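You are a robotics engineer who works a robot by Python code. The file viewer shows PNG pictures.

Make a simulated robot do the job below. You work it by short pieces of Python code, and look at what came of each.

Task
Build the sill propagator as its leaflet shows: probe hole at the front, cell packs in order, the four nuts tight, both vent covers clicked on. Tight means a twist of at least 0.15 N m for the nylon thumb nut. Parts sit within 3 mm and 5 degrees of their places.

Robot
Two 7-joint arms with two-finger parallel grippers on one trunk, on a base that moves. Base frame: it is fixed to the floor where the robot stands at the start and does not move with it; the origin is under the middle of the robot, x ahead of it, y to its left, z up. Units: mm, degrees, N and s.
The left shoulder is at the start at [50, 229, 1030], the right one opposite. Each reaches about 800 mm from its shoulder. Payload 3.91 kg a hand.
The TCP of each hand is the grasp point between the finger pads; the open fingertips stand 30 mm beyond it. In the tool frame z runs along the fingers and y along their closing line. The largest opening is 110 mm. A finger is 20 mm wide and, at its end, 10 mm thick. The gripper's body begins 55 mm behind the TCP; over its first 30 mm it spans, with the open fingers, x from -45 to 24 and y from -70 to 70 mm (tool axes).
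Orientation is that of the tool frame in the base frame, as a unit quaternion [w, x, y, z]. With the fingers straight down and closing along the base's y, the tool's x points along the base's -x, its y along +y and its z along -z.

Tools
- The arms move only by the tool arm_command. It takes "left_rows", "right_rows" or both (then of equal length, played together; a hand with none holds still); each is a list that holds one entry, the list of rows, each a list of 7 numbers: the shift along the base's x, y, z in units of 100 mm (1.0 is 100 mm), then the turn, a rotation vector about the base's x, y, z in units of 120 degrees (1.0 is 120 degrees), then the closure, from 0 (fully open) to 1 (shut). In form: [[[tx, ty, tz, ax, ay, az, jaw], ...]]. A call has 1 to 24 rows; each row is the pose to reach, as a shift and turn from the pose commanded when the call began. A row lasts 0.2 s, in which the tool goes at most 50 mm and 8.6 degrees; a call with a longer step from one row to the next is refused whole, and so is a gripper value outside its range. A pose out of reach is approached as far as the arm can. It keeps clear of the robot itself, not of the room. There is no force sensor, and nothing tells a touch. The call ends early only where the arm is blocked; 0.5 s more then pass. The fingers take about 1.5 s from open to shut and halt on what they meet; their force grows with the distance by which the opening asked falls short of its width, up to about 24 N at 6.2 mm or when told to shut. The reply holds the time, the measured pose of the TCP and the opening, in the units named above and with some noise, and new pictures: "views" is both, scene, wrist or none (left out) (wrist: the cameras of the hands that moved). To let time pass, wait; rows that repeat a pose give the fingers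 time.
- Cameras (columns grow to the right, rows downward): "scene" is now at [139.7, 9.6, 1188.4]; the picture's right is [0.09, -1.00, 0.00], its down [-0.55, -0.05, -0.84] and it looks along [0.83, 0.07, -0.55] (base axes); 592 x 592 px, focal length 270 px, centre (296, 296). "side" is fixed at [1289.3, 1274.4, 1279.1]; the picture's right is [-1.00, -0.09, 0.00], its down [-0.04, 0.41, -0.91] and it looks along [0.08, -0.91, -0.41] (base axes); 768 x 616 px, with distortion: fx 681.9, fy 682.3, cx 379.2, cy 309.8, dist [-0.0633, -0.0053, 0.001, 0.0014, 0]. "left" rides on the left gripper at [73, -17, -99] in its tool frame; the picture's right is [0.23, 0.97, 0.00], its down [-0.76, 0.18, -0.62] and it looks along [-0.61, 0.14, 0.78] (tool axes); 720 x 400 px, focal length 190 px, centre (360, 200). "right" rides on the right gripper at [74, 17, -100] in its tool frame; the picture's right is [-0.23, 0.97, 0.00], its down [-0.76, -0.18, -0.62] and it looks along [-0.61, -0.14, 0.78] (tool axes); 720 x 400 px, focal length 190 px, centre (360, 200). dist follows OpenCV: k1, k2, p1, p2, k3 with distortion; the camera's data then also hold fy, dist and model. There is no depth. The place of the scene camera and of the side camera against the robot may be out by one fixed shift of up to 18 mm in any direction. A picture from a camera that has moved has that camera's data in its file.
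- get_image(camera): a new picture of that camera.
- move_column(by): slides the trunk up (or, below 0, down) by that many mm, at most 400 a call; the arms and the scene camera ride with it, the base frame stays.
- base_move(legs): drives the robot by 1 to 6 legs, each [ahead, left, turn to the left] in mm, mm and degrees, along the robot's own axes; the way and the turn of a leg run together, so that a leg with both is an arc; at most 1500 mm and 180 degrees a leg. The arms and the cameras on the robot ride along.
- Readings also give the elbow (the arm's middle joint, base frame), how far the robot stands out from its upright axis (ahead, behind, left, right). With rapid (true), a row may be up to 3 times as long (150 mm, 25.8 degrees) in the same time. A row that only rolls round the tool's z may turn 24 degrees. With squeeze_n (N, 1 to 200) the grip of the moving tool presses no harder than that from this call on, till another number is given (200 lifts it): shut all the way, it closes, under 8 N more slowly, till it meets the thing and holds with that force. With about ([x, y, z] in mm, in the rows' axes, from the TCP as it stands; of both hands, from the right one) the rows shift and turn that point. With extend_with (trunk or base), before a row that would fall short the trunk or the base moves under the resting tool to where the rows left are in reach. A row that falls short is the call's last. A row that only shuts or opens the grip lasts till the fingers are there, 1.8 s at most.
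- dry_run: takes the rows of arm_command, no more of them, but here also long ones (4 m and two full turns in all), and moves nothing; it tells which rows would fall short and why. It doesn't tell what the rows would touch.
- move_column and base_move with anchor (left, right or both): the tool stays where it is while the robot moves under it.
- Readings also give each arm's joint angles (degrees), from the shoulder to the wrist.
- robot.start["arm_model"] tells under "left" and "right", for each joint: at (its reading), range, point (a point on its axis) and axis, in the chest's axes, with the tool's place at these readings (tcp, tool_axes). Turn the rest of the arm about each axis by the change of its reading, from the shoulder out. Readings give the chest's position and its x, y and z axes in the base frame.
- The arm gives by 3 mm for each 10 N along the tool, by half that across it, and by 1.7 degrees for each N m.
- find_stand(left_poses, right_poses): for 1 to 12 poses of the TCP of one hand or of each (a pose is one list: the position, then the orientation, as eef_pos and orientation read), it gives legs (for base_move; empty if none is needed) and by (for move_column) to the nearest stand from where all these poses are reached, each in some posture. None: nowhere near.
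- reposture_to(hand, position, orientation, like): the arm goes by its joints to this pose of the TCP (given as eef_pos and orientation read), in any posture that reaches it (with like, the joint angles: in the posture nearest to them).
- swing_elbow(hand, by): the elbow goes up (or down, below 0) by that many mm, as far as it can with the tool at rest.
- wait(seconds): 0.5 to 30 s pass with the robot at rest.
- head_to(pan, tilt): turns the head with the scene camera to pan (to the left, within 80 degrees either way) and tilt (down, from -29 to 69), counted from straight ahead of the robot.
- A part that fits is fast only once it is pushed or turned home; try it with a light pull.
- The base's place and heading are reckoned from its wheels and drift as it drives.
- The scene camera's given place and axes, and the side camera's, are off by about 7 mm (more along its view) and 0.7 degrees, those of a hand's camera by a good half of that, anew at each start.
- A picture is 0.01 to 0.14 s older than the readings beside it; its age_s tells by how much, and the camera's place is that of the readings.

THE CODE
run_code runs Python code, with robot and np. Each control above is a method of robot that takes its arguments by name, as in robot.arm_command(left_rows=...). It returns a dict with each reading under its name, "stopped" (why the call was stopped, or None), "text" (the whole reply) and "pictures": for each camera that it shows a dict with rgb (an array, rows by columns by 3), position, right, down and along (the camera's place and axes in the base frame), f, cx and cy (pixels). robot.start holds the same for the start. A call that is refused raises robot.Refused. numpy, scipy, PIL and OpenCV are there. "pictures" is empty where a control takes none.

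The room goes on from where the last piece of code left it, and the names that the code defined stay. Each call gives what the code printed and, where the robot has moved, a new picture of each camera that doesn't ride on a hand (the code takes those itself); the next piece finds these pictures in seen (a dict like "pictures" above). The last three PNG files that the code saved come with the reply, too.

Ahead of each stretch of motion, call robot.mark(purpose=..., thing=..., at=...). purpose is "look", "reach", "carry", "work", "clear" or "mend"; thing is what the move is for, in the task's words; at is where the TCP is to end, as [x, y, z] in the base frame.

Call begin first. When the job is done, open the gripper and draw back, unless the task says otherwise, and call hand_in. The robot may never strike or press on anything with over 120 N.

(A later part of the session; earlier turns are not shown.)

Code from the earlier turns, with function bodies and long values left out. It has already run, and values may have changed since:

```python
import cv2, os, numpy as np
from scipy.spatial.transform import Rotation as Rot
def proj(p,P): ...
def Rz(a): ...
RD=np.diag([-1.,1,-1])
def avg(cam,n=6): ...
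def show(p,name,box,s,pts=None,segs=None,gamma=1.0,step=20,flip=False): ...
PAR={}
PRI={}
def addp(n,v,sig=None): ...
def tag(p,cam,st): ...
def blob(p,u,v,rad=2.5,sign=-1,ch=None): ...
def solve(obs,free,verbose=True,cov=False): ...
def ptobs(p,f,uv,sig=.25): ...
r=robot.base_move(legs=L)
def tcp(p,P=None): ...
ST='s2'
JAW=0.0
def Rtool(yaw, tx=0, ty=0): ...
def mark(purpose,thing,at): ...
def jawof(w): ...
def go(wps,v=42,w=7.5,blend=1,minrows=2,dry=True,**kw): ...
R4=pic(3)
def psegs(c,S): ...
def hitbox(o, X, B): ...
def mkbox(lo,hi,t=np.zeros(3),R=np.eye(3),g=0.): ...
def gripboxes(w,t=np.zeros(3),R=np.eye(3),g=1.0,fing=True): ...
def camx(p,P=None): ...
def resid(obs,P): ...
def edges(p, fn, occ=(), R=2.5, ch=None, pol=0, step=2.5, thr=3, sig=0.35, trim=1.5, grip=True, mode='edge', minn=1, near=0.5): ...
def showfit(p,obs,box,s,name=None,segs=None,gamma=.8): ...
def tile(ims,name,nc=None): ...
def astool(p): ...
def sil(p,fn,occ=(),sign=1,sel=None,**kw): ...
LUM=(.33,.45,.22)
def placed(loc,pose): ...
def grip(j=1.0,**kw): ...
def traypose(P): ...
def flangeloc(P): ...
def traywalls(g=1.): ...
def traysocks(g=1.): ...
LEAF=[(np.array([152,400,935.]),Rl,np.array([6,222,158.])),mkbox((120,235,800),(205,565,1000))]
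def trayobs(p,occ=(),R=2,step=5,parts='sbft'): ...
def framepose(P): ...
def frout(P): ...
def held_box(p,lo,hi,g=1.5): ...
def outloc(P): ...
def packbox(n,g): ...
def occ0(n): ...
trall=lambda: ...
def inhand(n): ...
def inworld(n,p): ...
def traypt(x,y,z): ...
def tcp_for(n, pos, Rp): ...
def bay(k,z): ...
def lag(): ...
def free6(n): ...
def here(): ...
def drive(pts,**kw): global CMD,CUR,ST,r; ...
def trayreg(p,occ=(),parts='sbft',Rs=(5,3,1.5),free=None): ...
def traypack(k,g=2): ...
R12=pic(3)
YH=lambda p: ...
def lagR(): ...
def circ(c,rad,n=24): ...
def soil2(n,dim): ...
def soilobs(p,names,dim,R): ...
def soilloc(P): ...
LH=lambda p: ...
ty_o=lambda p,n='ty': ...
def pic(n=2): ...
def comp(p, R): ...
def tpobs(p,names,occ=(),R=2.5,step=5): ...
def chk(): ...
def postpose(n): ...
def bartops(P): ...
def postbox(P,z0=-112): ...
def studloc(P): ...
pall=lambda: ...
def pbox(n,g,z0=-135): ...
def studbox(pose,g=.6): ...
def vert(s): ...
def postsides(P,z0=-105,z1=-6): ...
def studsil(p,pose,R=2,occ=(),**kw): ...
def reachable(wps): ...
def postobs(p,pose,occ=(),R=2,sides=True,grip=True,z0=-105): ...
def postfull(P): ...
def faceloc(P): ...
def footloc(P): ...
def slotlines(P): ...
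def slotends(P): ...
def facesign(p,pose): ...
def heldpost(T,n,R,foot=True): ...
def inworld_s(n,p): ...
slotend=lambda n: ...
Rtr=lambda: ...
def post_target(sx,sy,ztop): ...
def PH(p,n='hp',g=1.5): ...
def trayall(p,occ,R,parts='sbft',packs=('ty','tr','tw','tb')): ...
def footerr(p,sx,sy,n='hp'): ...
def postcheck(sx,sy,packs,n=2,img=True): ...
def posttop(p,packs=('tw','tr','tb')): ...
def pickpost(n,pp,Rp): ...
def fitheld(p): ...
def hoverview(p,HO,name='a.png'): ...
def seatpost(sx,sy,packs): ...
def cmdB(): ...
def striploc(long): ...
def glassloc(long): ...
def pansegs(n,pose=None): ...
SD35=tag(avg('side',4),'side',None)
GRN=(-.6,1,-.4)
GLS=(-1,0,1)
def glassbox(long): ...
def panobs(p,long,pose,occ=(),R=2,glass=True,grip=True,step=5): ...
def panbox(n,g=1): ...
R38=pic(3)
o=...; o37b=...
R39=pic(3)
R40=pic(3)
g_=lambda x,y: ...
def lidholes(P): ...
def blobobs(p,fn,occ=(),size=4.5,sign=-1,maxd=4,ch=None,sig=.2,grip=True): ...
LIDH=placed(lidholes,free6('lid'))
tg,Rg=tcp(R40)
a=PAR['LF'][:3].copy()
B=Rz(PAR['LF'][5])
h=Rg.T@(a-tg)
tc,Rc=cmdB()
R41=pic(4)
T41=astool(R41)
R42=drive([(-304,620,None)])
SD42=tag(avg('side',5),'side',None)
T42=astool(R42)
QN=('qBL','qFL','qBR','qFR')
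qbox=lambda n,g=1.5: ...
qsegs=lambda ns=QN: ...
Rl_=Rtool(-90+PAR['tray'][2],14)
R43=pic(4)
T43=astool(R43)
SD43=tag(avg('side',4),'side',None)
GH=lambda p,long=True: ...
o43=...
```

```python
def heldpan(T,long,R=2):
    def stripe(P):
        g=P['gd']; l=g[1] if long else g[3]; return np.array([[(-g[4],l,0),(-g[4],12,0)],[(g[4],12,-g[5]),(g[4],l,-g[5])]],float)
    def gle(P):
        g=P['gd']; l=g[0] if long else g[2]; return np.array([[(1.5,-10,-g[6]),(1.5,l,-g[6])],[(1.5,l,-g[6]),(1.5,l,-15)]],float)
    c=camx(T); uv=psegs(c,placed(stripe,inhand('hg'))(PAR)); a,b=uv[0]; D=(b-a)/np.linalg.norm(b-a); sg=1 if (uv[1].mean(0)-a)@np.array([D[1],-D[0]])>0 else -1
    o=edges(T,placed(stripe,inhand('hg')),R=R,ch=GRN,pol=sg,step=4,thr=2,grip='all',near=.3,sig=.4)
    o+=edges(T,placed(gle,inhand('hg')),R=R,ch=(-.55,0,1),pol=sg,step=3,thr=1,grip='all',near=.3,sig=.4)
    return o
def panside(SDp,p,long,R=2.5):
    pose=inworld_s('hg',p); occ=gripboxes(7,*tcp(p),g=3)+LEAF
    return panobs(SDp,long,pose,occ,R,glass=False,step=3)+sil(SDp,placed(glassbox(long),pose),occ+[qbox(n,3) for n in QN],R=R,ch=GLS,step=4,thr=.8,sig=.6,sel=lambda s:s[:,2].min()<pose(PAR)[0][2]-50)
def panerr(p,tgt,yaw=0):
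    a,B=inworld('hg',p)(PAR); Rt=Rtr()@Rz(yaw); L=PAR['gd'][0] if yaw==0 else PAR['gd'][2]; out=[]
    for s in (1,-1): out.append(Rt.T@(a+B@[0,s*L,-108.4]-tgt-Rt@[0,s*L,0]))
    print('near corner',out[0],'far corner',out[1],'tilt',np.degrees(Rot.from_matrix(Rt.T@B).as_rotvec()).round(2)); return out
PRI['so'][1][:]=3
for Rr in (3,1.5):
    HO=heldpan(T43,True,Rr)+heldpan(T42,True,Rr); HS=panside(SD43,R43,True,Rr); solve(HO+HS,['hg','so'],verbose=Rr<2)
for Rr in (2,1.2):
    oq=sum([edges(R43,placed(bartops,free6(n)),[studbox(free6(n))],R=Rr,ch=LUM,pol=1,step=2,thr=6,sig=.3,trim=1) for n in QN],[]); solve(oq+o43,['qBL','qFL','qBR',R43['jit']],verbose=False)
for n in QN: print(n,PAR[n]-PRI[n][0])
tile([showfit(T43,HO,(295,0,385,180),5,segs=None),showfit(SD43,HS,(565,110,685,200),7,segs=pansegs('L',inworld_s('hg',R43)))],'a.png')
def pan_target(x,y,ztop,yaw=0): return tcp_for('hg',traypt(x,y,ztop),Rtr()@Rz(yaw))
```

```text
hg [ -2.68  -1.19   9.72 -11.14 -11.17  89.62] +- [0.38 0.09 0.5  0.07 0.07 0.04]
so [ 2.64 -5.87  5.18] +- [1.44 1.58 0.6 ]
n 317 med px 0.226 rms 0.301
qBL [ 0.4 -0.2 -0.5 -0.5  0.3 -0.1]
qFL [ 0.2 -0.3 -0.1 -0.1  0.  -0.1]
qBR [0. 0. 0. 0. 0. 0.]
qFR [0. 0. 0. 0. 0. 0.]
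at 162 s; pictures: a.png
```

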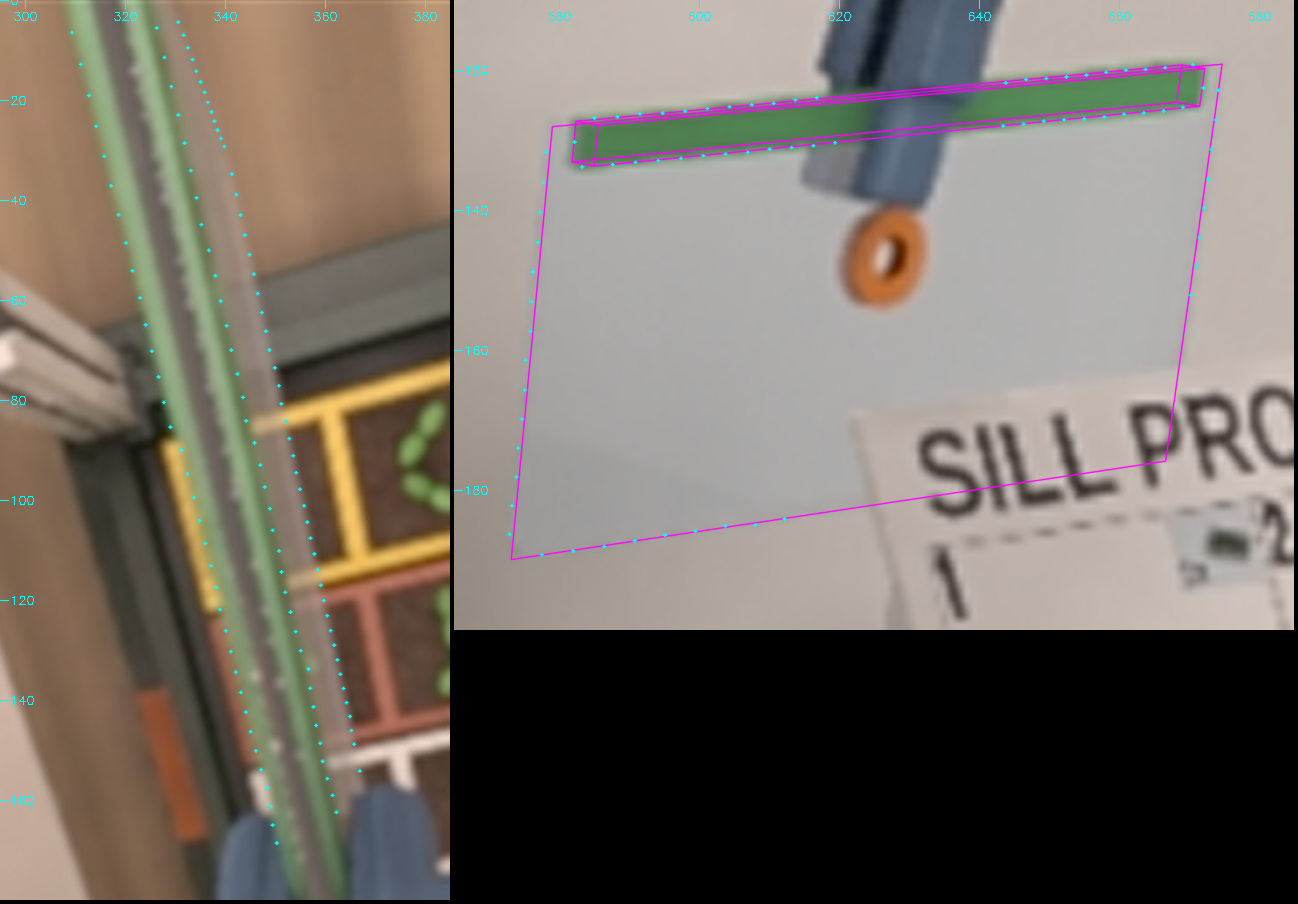

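```python
PRI['hg'][0][1]=.25; PRI['hg'][1][:3]=(.7,.15,.5); PAR['hg'][:]=PRI['hg'][0]
PRI['gd']=(PAR['gd'].copy(),np.array([.01,.01,.01,.01,1,.01,.01])); PAR['gd'][0]=PRI['gd'][0][0]=120.5; PAR['gd'][4]=3.5
for Rr in (3,1.5):
    HO=heldpan(T43,True,Rr)+heldpan(T42,True,Rr); HS=panside(SD43,R43,True,Rr); solve(HO+HS,['hg','so','gd'],verbose=Rr<2)
print([np.round(np.abs(a*o['sig']).mean(),2) for a,o in zip(resid(HO+HS,PAR),HO+HS)])
showfit(T43,HO,(295,0,385,180),5,'a.png',segs=np.concatenate([placed(f(True),inhand('hg'))(PAR) for f in (striploc,glassbox)]));
```

```text
hg [ -2.56  -0.38   3.61 -11.25 -10.97  89.62] +- [0.38 0.07 0.45 0.07 0.07 0.04]
so [ 0.14 -2.08 -0.46] +- [1.43 1.58 0.56]
gd [120.5  109.89  70.28  60.32   3.42   9.94 108.44] +- [0.01 0.01 0.01 0.01 0.02 0.01 0.01]
n 315 med px 0.153 rms 0.23
[np.float64(0.24), np.float64(0.15), np.float64(0.19), np.float64(0.14), np.float64(0.15), np.float64(0.2)]
at 162 s; pictures: a.png
```

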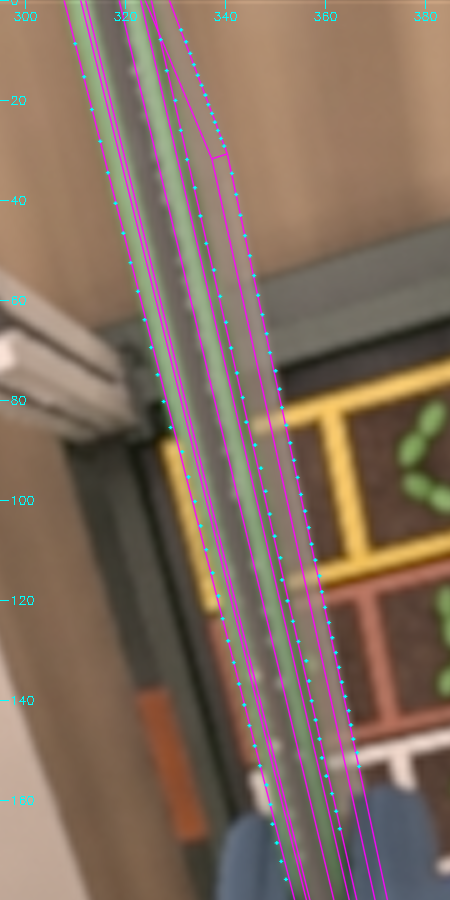

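```python
CUR=R43
pt,Rt=pan_target(-75,0,1081); pc,Rc=comp(pt,Rt)
go([(pc+[0,0,8],Rc,None,25),(pc,Rc,None,6)])
def pancheck(x,y,yaw=0,posts=('qFL',),n=3,img='a.png',box=(300,0,460,200),s=5,packs=('ty','tr','tw','tb'),extra=()):
    p=pic(n); long=yaw==0
    for Rr in (5,3,1.5):
        o=trayall(p,GH(p,long)+[qbox(n,3) for n in QN]+list(extra),Rr,packs=packs,parts='sft')
        o+=sum([edges(p,placed(bartops,free6(n)),[studbox(free6(n))]+GH(p,long),R=min(Rr,2),ch=LUM,pol=1,step=2,thr=6,sig=.3,trim=1) for n in posts if Rr<4],[])
        solve(o,[p['jit']],verbose=False)
    print('jit',PAR[p['jit']],'n',sum(len(k['uv']) for k in o)); e=panerr(p,traypt(x,y,950),yaw)
    if img: showfit(p,o,box,s,img,gamma=.75,segs=np.concatenate([placed(glassbox(long),inworld('hg',p))(PAR)[[0,1,2,3,4,6,8,10]]]+[placed(bartops,free6(n))(PAR) for n in posts]))
    return p,e
p,e=pancheck(-75,0,posts=('qFL','qBL'))
```

```text
t 163.5 tcp [ 330.5  391.8 1088.1] yaw -91.15 lag [2.5  3.17 2.65] [ 0.02  0.44 -0.04] w 6.5 q [ 71 133 -84  91 -63  76 -73] elb [  40.  270. 1319.] chest 1247.3
jit [-0.5 -0.1  1.2 -0.   0.2  0. ] n 201
near corner [-0.6 -1.3 26.8] far corner [-0.  -1.3 26.9] tilt [-0.  -0.1  0.1]
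at 164 s; pictures: scene, side, a.png
```

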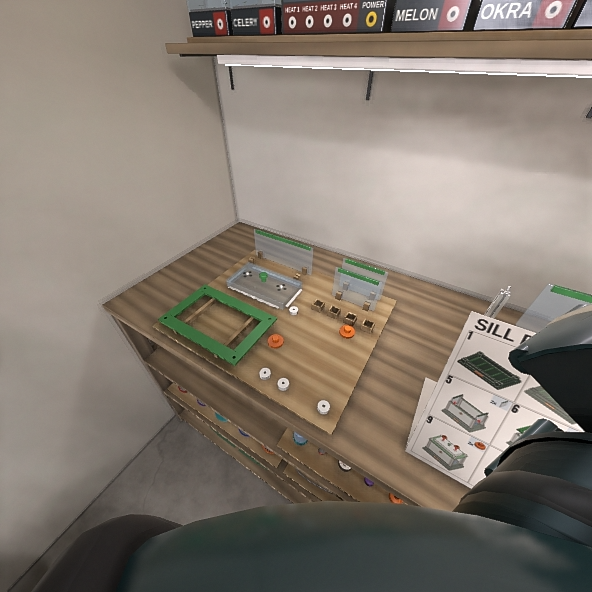

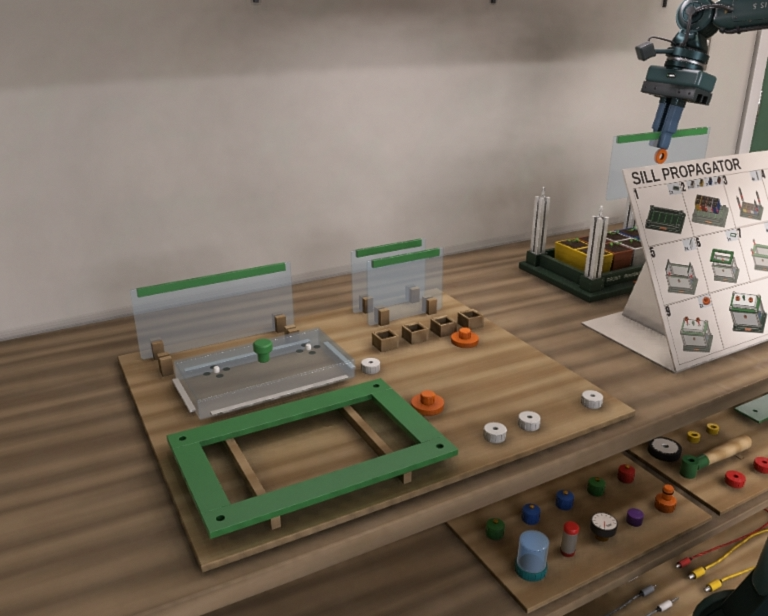

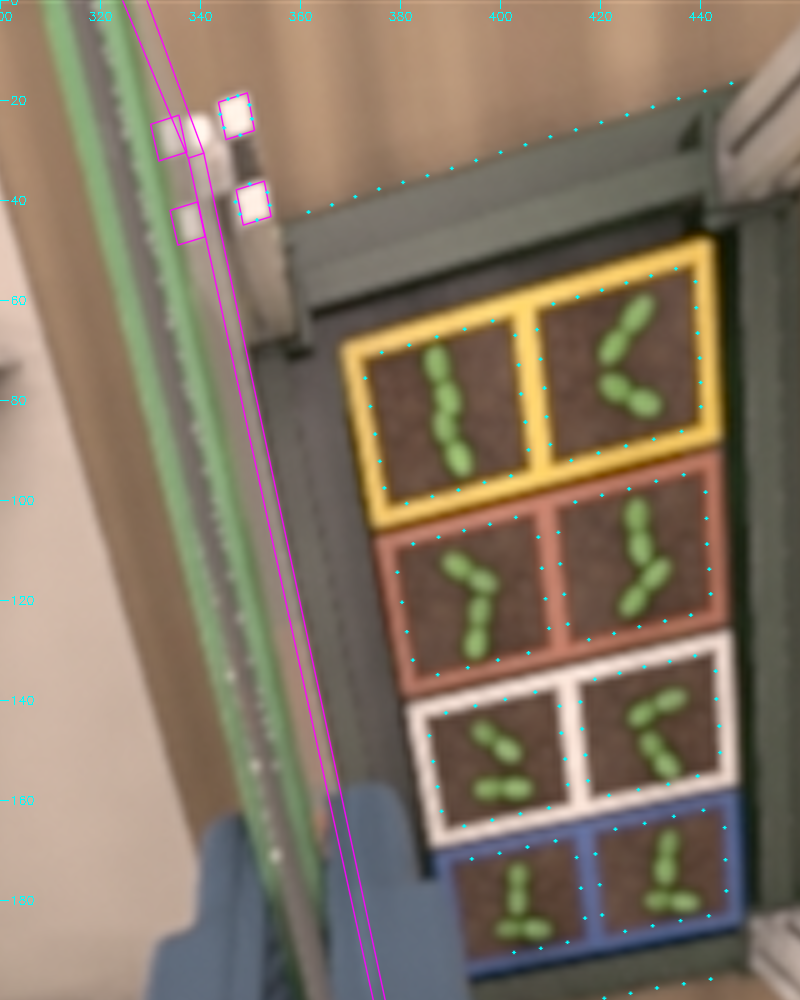

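```python
pt,Rt=pan_target(-75,0,950+108.4+4); pc,Rc=comp(pt,Rt)
go([(pc+[0,0,18],Rc,None,3),(pc,Rc,None,5)])
p,e=pancheck(-75,0,box=(300,0,400,100),s=8)
```

```text
t 165.3 tcp [ 329.   393.6 1064.7] yaw -91.16 lag [0.43 3.77 2.02] [-0.17  0.37  0.08] w 6.5 q [ 71 132 -88  92 -64  73 -73] elb [  40.  274. 1312.] chest 1247.3
jit [0.4 0.1 1.7 0.1 0.1 0. ] n 226
near corner [-1.3  0.7  3.7] far corner [-0.6  0.7  4. ] tilt [-0.1 -0.1  0.2]
at 165 s; pictures: scene, side, a.png
```

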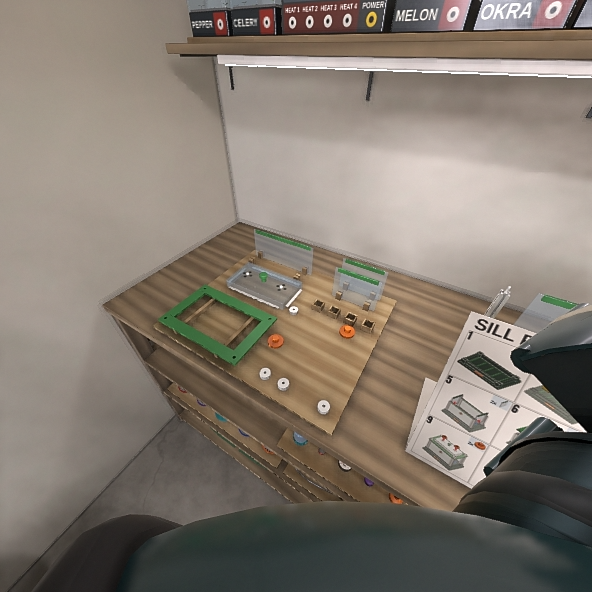

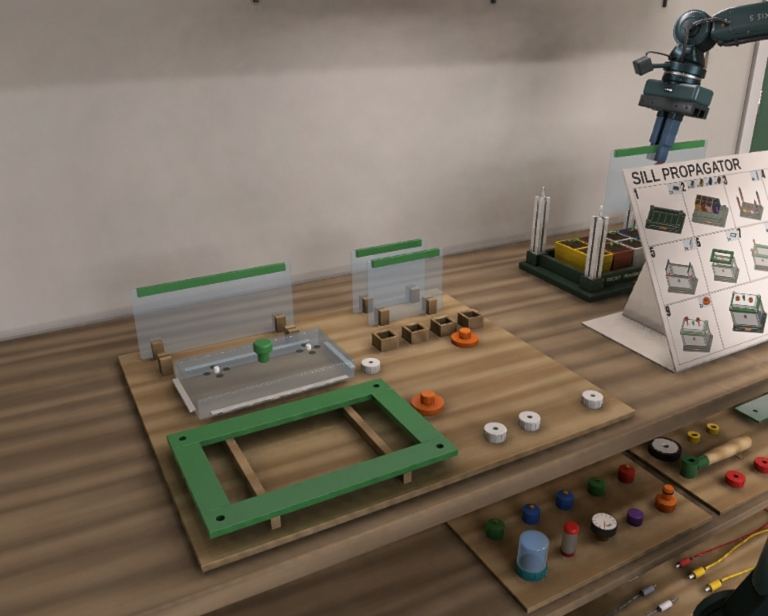

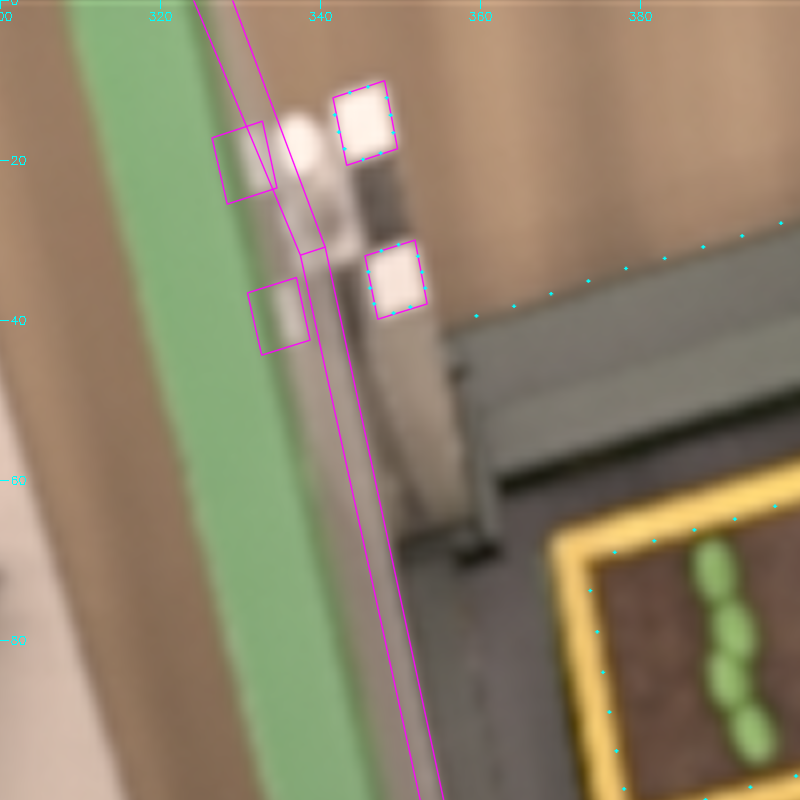

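```python
mark('work','long panel with the probe hole',traypt(-75,0,953))
pt,Rt=pan_target(-75,0,950+108.4-12); pc,Rc=comp(pt,Rt)
go([(pc+[0,0,14],Rc,None,2),(pc,Rc,None,3.5)])
def heldcheck(p,long=True):
    old=PAR['hg'].copy(); pr=PRI['hg']; PRI['hg']=(old.copy(),np.array([1,.3,1,1,1,1.]))
    HO=heldpan(astool(p),long,2.5); solve(HO,['hg'],verbose=False); print('in-hand change',(PAR['hg']-old).round(2)); PAR['hg'][:]=old; PRI['hg']=pr
p,e=pancheck(-75,0,box=(300,0,400,100),s=6); heldcheck(p)
SDx=tag(avg('side',2),'side',None); showfit(SDx,[],(585,120,725,240),6,'b.png',segs=pansegs('L',inworld_s('hg',p)));
```

```text
t 167.1 tcp [ 330.7  392.6 1047.2] yaw -91.43 lag [0.94 3.55 0.45] [ 0.09  0.34 -0.03] w 6.5 q [ 72 131 -91  91 -64  71 -74] elb [  45.  271. 1303.] chest 1247.3
jit [-0.4 -0.2  2.5  0.   0.1  0.1] n 229
near corner [ -0.   -0.2 -12.4] far corner [ -0.3  -0.2 -13.1] tilt [ 0.2 -0.  -0.1]
in-hand change [-0.9  0.1 -1.4 -1.2 -1.4  0.1]
at 167 s; pictures: scene, side, a.png, b.png
```

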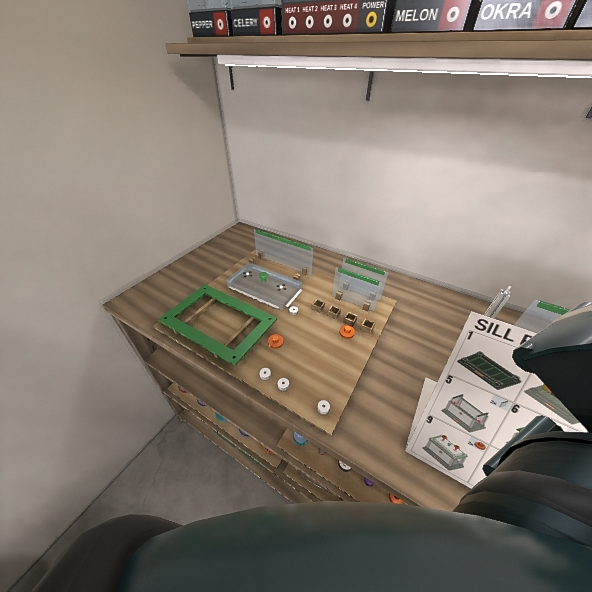

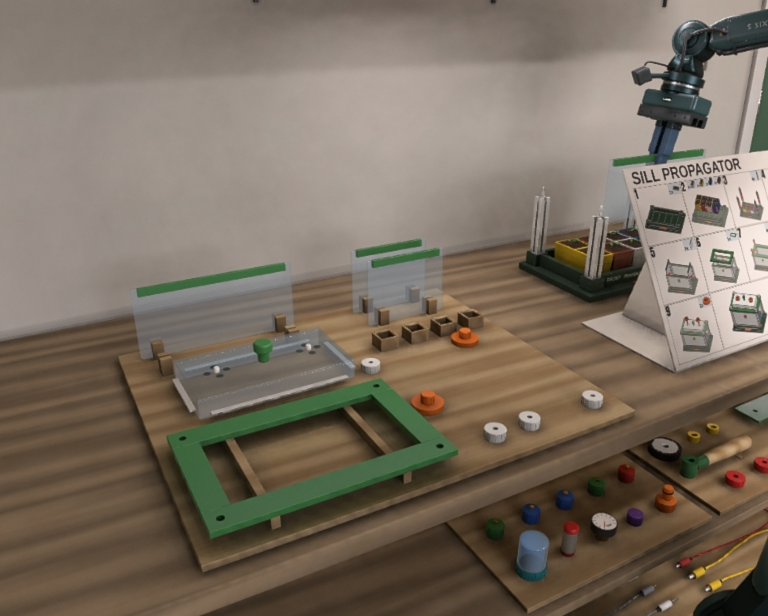

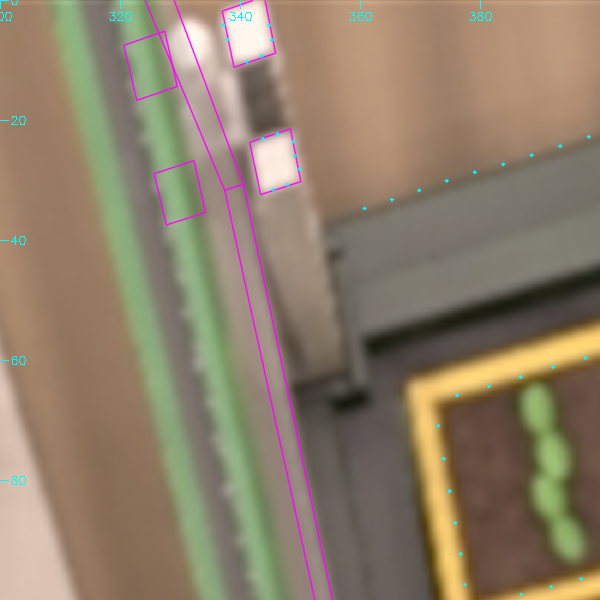

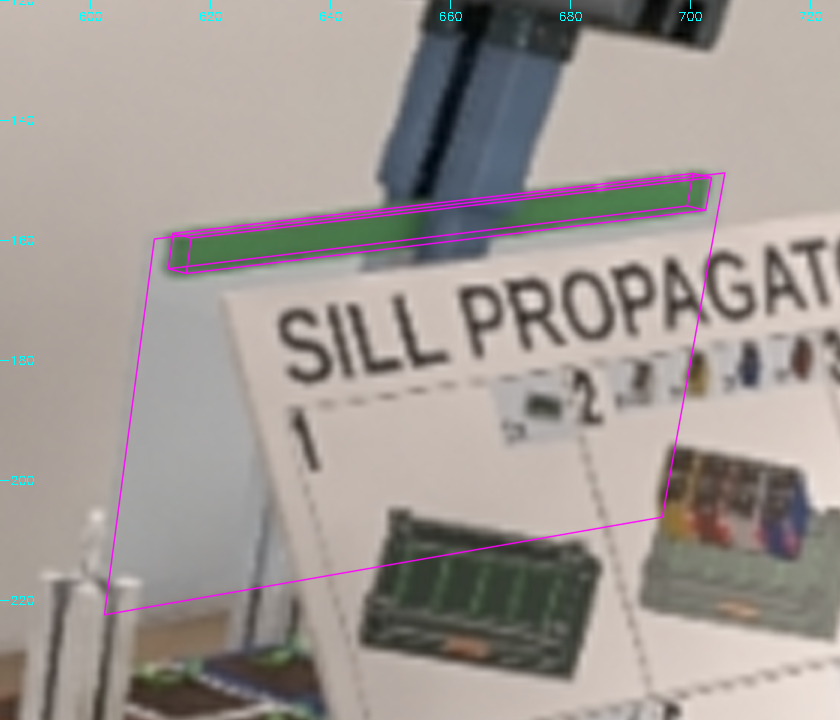

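```python
CUR=p
pt,Rt=pan_target(-75,0,946); pc,Rc=comp(pt,Rt)
go([(pc+[0,0,14],Rc,None,13),(pc,Rc,None,6)])
p,e=pancheck(-75,0,box=(260,0,560,240),s=3.5,posts=()); print('panel top',inworld('hg',p)(PAR)[0])
SDx=tag(avg('side',2),'side',None); showfit(SDx,[],(575,170,665,300),7,'b.png',gamma=.7);
```

```text
t 169.8 tcp [332.7 392.2 950.4] yaw -91.34 lag [2.68 2.58 3.26] [ 0.22  0.48 -0.  ] w 6.5 q [  80  125 -110   86  -66   58  -78] elb [  70.  281. 1273.] chest 1250.6
jit [-1.5  0.1  0.9  0.3  0.2 -0.1] n 258
near corner [   0.5    0.2 -110.4] far corner [  -0.     0.2 -112.1] tilt [ 0.4  0.2 -0.1]
panel top [330.7 390.8 947.1]
at 170 s; pictures: scene, side, a.png, b.png
```

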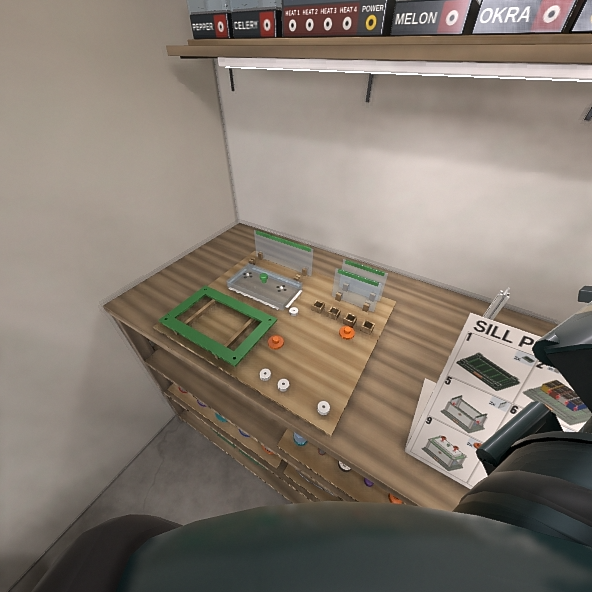

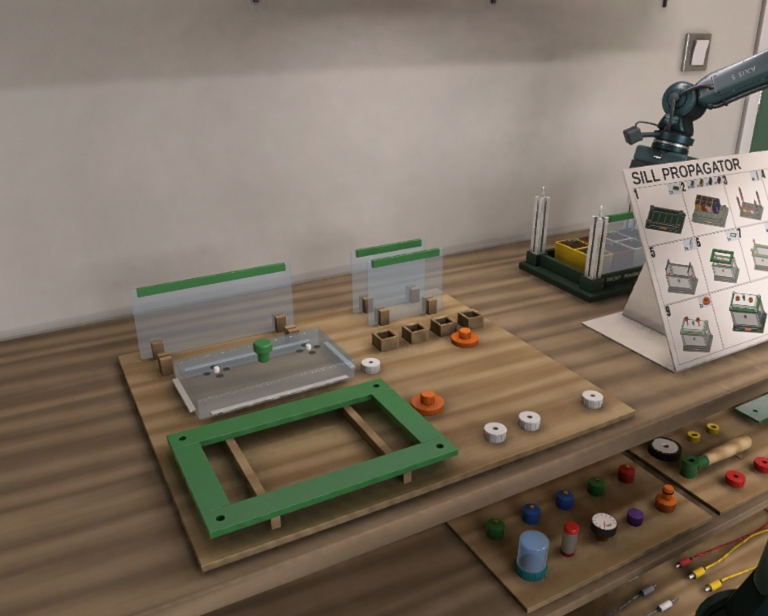

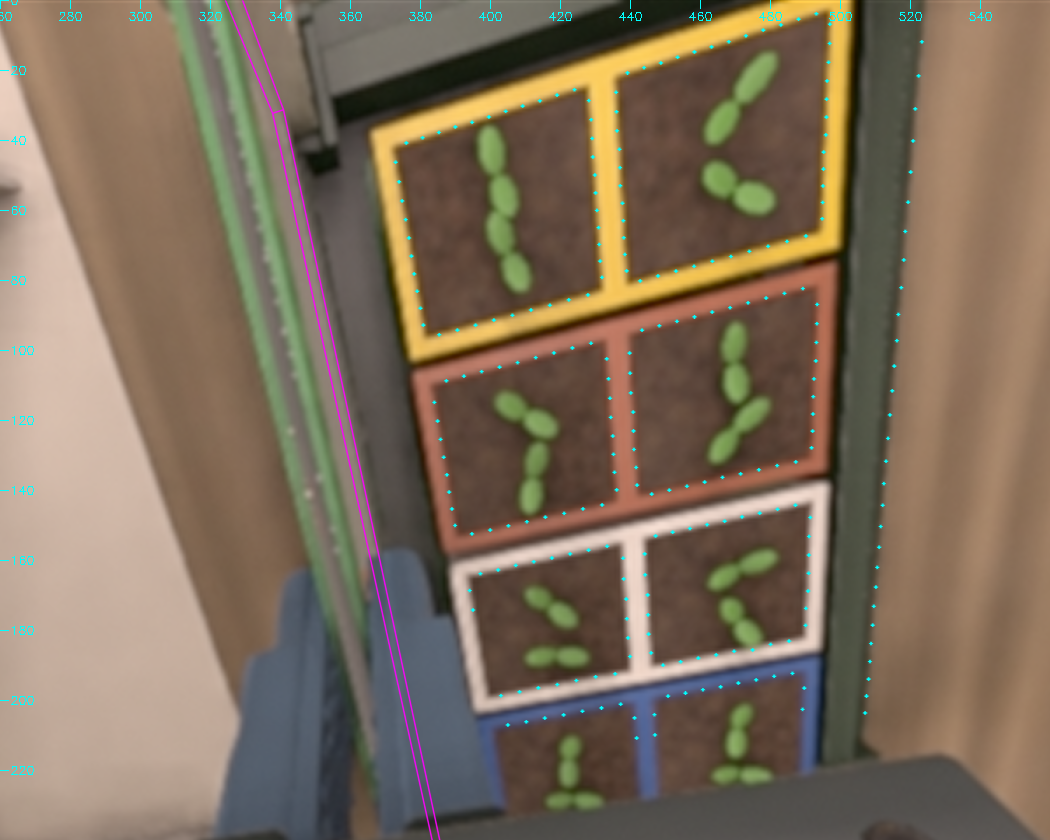

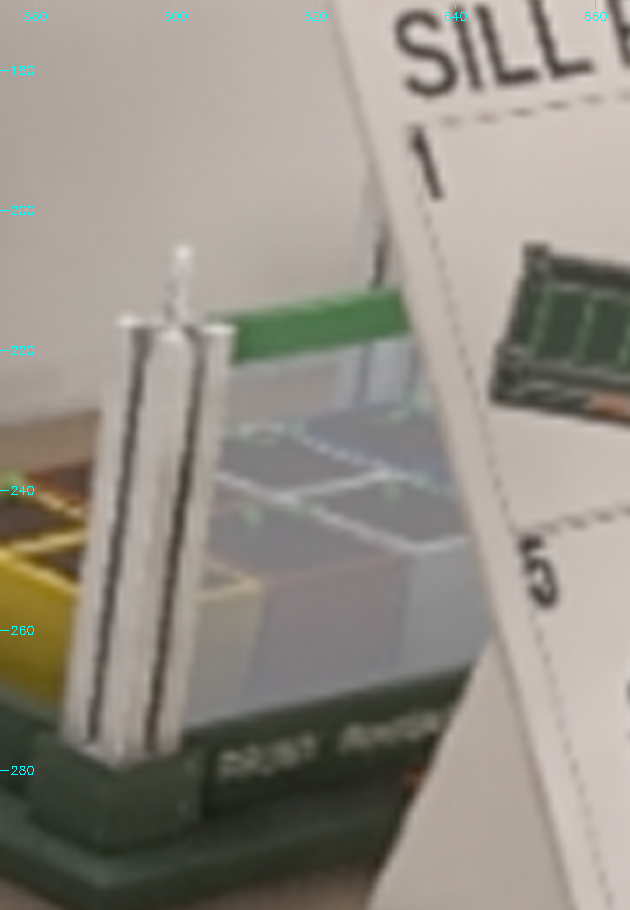

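```python
import inspect
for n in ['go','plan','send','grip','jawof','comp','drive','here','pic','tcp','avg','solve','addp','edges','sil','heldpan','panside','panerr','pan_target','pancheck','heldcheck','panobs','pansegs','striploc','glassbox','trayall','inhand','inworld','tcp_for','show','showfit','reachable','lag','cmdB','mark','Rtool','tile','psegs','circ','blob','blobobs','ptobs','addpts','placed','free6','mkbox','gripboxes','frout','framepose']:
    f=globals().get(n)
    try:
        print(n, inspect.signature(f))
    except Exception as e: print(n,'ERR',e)
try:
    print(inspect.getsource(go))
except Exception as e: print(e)
print(ST, JAW, cmdB(), lag())
print({k:np.round(v,2).tolist() for k,v in PAR.items() if not k.startswith('j')})
```

```text
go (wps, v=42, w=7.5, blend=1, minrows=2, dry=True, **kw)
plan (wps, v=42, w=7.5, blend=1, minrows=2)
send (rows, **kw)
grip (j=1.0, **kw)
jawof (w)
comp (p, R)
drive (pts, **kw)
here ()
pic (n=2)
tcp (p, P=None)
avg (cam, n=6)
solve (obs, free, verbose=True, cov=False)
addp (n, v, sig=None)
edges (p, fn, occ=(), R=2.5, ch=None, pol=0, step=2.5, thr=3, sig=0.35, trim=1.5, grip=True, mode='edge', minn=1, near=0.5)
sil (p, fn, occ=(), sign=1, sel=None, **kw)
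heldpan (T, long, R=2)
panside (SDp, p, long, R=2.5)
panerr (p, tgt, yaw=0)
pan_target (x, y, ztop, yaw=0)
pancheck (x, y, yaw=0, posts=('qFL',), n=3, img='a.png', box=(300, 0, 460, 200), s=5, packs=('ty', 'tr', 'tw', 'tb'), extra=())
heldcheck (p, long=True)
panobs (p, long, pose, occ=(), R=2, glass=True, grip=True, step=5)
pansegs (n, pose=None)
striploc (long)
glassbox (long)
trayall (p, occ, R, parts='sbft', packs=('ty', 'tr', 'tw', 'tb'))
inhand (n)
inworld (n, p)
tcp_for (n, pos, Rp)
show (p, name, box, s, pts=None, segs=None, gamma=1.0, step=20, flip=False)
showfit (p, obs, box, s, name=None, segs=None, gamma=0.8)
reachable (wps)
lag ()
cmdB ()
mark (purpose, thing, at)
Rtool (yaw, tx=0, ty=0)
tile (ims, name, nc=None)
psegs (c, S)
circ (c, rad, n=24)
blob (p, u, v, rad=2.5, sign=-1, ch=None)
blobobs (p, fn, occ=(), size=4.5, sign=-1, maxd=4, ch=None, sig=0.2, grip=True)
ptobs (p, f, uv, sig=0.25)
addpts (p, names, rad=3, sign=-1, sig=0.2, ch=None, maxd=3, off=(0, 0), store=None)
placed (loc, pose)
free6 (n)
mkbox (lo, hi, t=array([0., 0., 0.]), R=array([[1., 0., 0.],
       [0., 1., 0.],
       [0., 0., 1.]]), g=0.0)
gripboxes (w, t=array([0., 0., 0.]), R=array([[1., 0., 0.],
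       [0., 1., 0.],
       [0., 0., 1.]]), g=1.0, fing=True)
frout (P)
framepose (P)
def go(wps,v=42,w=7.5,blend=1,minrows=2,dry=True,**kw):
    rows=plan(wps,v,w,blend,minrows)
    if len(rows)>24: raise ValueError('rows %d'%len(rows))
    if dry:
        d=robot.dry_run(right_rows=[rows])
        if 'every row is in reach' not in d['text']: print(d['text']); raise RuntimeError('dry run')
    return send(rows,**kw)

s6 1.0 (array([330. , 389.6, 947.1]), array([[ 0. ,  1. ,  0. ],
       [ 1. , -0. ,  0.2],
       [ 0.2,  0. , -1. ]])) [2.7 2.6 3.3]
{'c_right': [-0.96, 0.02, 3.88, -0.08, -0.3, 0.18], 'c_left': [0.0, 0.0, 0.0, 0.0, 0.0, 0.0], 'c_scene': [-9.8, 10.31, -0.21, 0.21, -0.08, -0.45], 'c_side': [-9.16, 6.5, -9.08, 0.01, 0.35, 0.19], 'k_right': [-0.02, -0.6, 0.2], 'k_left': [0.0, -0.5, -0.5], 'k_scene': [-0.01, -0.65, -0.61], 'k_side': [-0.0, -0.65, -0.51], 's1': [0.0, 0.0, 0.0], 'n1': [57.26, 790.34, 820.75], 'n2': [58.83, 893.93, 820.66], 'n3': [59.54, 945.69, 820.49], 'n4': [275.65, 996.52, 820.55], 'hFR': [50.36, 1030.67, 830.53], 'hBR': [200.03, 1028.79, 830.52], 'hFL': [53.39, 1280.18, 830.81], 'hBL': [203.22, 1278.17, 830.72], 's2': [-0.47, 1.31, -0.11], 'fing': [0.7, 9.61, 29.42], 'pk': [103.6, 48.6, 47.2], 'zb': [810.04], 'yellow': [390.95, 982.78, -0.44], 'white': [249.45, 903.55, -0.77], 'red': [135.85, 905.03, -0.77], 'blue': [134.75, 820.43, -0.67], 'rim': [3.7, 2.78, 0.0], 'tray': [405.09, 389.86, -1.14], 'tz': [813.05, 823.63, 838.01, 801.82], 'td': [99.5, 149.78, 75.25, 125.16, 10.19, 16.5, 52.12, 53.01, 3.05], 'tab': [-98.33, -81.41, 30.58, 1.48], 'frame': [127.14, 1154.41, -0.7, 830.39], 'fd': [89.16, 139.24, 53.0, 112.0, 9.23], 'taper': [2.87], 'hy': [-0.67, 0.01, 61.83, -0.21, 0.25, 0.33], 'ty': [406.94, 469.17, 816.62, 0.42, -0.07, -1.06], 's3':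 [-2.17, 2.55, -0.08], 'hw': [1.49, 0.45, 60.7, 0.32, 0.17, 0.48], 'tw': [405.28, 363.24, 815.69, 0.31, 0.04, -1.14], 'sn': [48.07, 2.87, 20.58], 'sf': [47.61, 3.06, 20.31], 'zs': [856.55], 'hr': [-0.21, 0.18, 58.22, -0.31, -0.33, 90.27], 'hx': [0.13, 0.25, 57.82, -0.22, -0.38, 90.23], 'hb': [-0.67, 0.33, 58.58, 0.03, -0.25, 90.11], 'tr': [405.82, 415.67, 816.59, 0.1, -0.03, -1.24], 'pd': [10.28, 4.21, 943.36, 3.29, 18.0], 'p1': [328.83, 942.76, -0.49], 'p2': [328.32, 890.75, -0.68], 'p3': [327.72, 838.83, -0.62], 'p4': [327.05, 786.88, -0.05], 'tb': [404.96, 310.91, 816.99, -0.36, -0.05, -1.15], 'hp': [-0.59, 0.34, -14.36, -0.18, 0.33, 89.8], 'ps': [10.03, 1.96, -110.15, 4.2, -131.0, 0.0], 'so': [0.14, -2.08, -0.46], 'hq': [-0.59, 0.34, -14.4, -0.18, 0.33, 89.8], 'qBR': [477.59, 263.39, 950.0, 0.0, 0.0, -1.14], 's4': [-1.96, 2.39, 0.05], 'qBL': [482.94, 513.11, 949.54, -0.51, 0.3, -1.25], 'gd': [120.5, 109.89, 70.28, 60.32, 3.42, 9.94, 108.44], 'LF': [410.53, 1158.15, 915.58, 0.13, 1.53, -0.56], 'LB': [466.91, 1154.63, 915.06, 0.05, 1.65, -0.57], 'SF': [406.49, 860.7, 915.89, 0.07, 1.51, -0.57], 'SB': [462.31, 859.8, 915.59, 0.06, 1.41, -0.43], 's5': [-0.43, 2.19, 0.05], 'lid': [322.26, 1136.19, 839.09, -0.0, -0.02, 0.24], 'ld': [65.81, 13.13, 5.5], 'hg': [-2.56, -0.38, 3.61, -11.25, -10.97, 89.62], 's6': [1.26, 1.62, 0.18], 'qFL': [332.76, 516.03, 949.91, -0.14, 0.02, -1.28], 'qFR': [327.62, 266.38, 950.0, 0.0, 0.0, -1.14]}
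at 170 s; pictures: none, as the robot has not moved
```

```python
pc,Rc=cmdB()
mark('clear','front long panel',pc+[0,0,85])
grip(jawof(24))
go([(pc+[0,-8,40],Rc,None,30),(pc+[25,15,88],Rc,None)])
p=pic(2); show(p,'a.png',(0,0,720,400),1.6)
print(here())
```

```text
t 170.3 tcp [331.5 392.5 949.1] yaw -91.42 lag [1.56 2.87 1.98] [ 0.23  0.55 -0.09] w 23.7 q [  80  125 -110   86  -66   58  -78] elb [  70.  281. 1273.] chest 1250.5
t 171.8 tcp [ 357.3  407.2 1037.7] yaw -91.41 lag [2.3  2.57 2.52] [ 0.22  0.65 -0.08] w 23.7 q [ 74 125 -92  86 -65  71 -73] elb [  74.  284. 1292.] chest 1249.0
(np.float64(-303.0476666959582), np.float64(619.13433470899), 60.44446581399776)
at 172 s; pictures: scene, side, a.png
```

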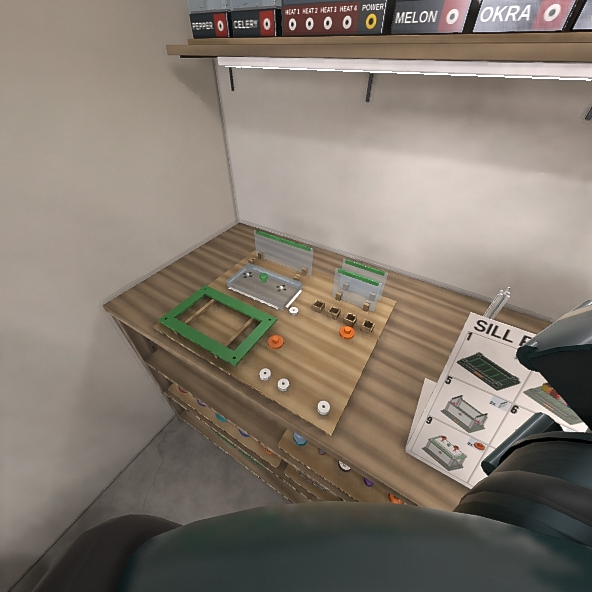

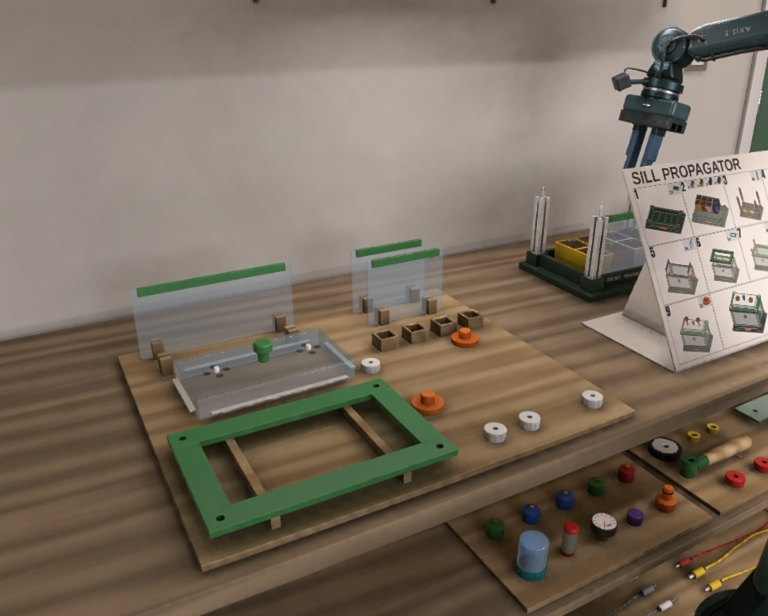

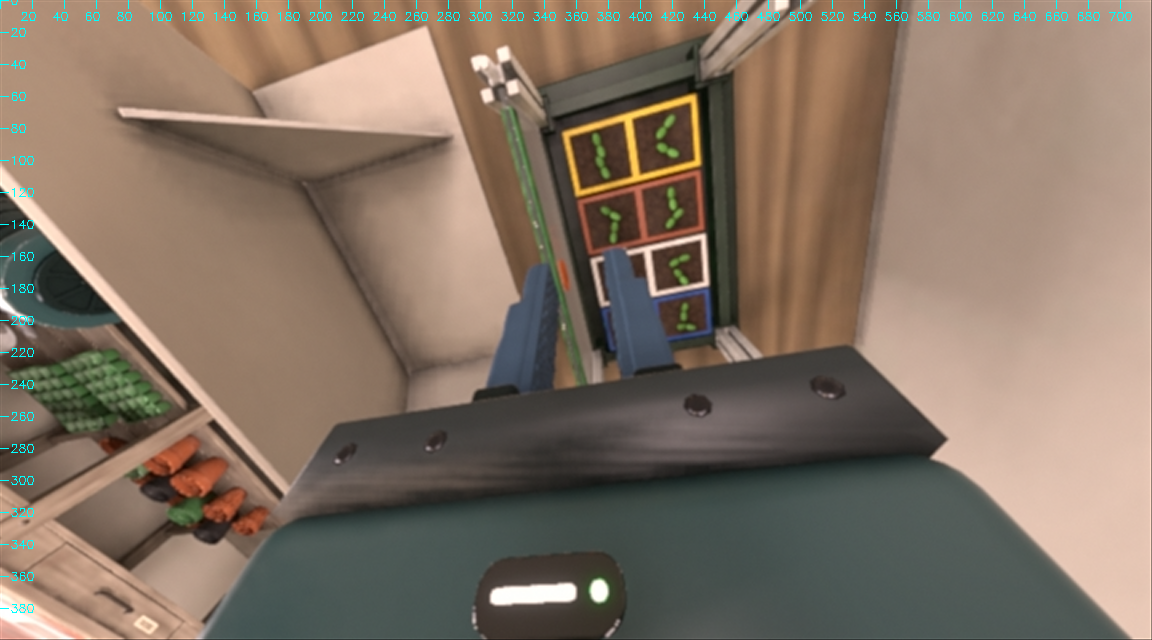

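```python
def vreach(Xc,Yc,wps):
    x,y,h=here(); d=np.array([x-Xc,y-Yc,0]); return reachable([(np.array(p)+d,R) for p,R in wps])
for Yc in (975,985,995):
    print(Yc,vreach(-301,Yc,[((465,1155,1000),Rtool(-90.6,14)),((465,1155,921),Rtool(-90.6,14))])[:300])
for Yc in (540,560):
    print(Yc,vreach(-301,Yc,[((480,388,1093),Rtool(-91.1,14)),((480,388,948),Rtool(-91.1,14))])[:300])
print(r['text'])
```

```text
975 every row is in reach
985 every row is in reach
995 every row is in reach
540 every row is in reach
560 every row is in reach
t: 171.8
left_eef_pos: [900.3, 1125.1, 822.4]
left_orientation: [0.0, 0.742, 0.67, -0.001]
left_width: 109.7
left_joint angles: [87.9, 3.3, 146.4, 124.7, 132.0, 48.5, -65.5]
left_elbow: [1081.2, 1003.0, 1220.9]
right_eef_pos: [927.7, 54.4, 1036.7]
right_orientation: [-0.035, 0.953, 0.274, 0.12]
right_width: 23.7
right_joint angles: [73.9, 125.1, -92.3, 85.5, -65.2, 70.8, -73.4]
right_elbow: [668.7, 221.5, 1292.1]
right joints allow a turn about the tool's z of: [320.0, -100.0]
trunk travel left (down, up): [-469.0, 34.0]
robot x, y, heading: [744.1, 724.6, 4.2]
stands out: [421.0, 295.0, 493.0, 752.0]
chest position: [739.9, 720.8, 1249.0]
chest axes: [[0.9976, 0.0691, 0.0], [-0.0691, 0.9976, 0.0001], [0.0, -0.0001, 1.0]]
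head pan, tilt: [-30.0, 42.0]
at 172 s; pictures: scene, side
```

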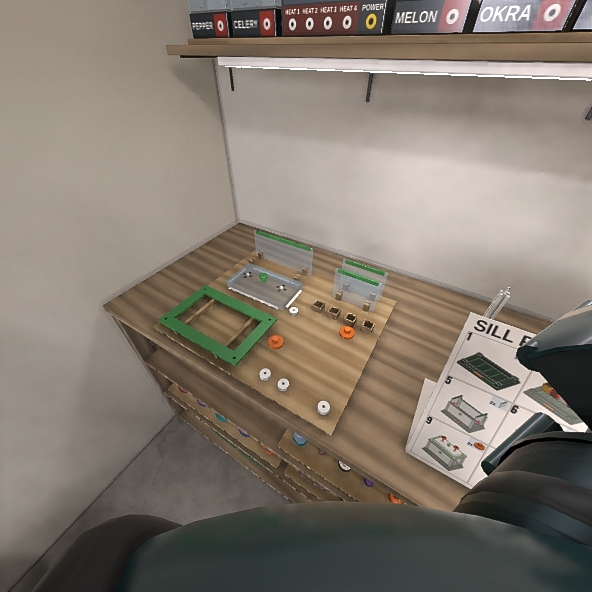

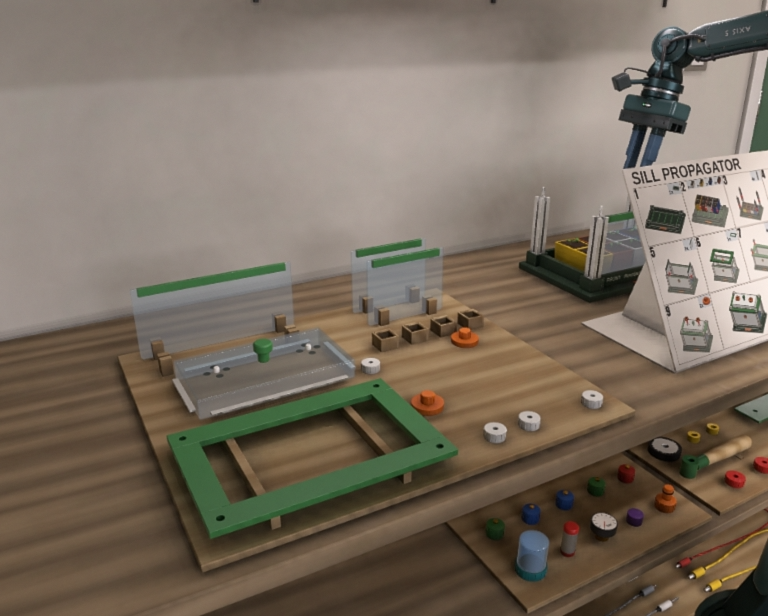

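```python
mark('reach','back long panel',(465,1155,921))
p=drive([(-302,980,None)])
show(p,'a.png',(0,0,720,400),1.6)
```

```text
legs [[314.4, 177.1, 0.0]] here [-301.9  983.5   60.7]
t 174.2 tcp [ 358.6  774.2 1037.2] yaw -91.25 lag [2.29 2.58 2.52] [ 0.22  0.65 -0.08] w 23.7 q [ 74 125 -92  86 -65  71 -73] elb [  79.  651. 1295.] chest 1248.4
at 174 s; pictures: scene, side, a.png
```

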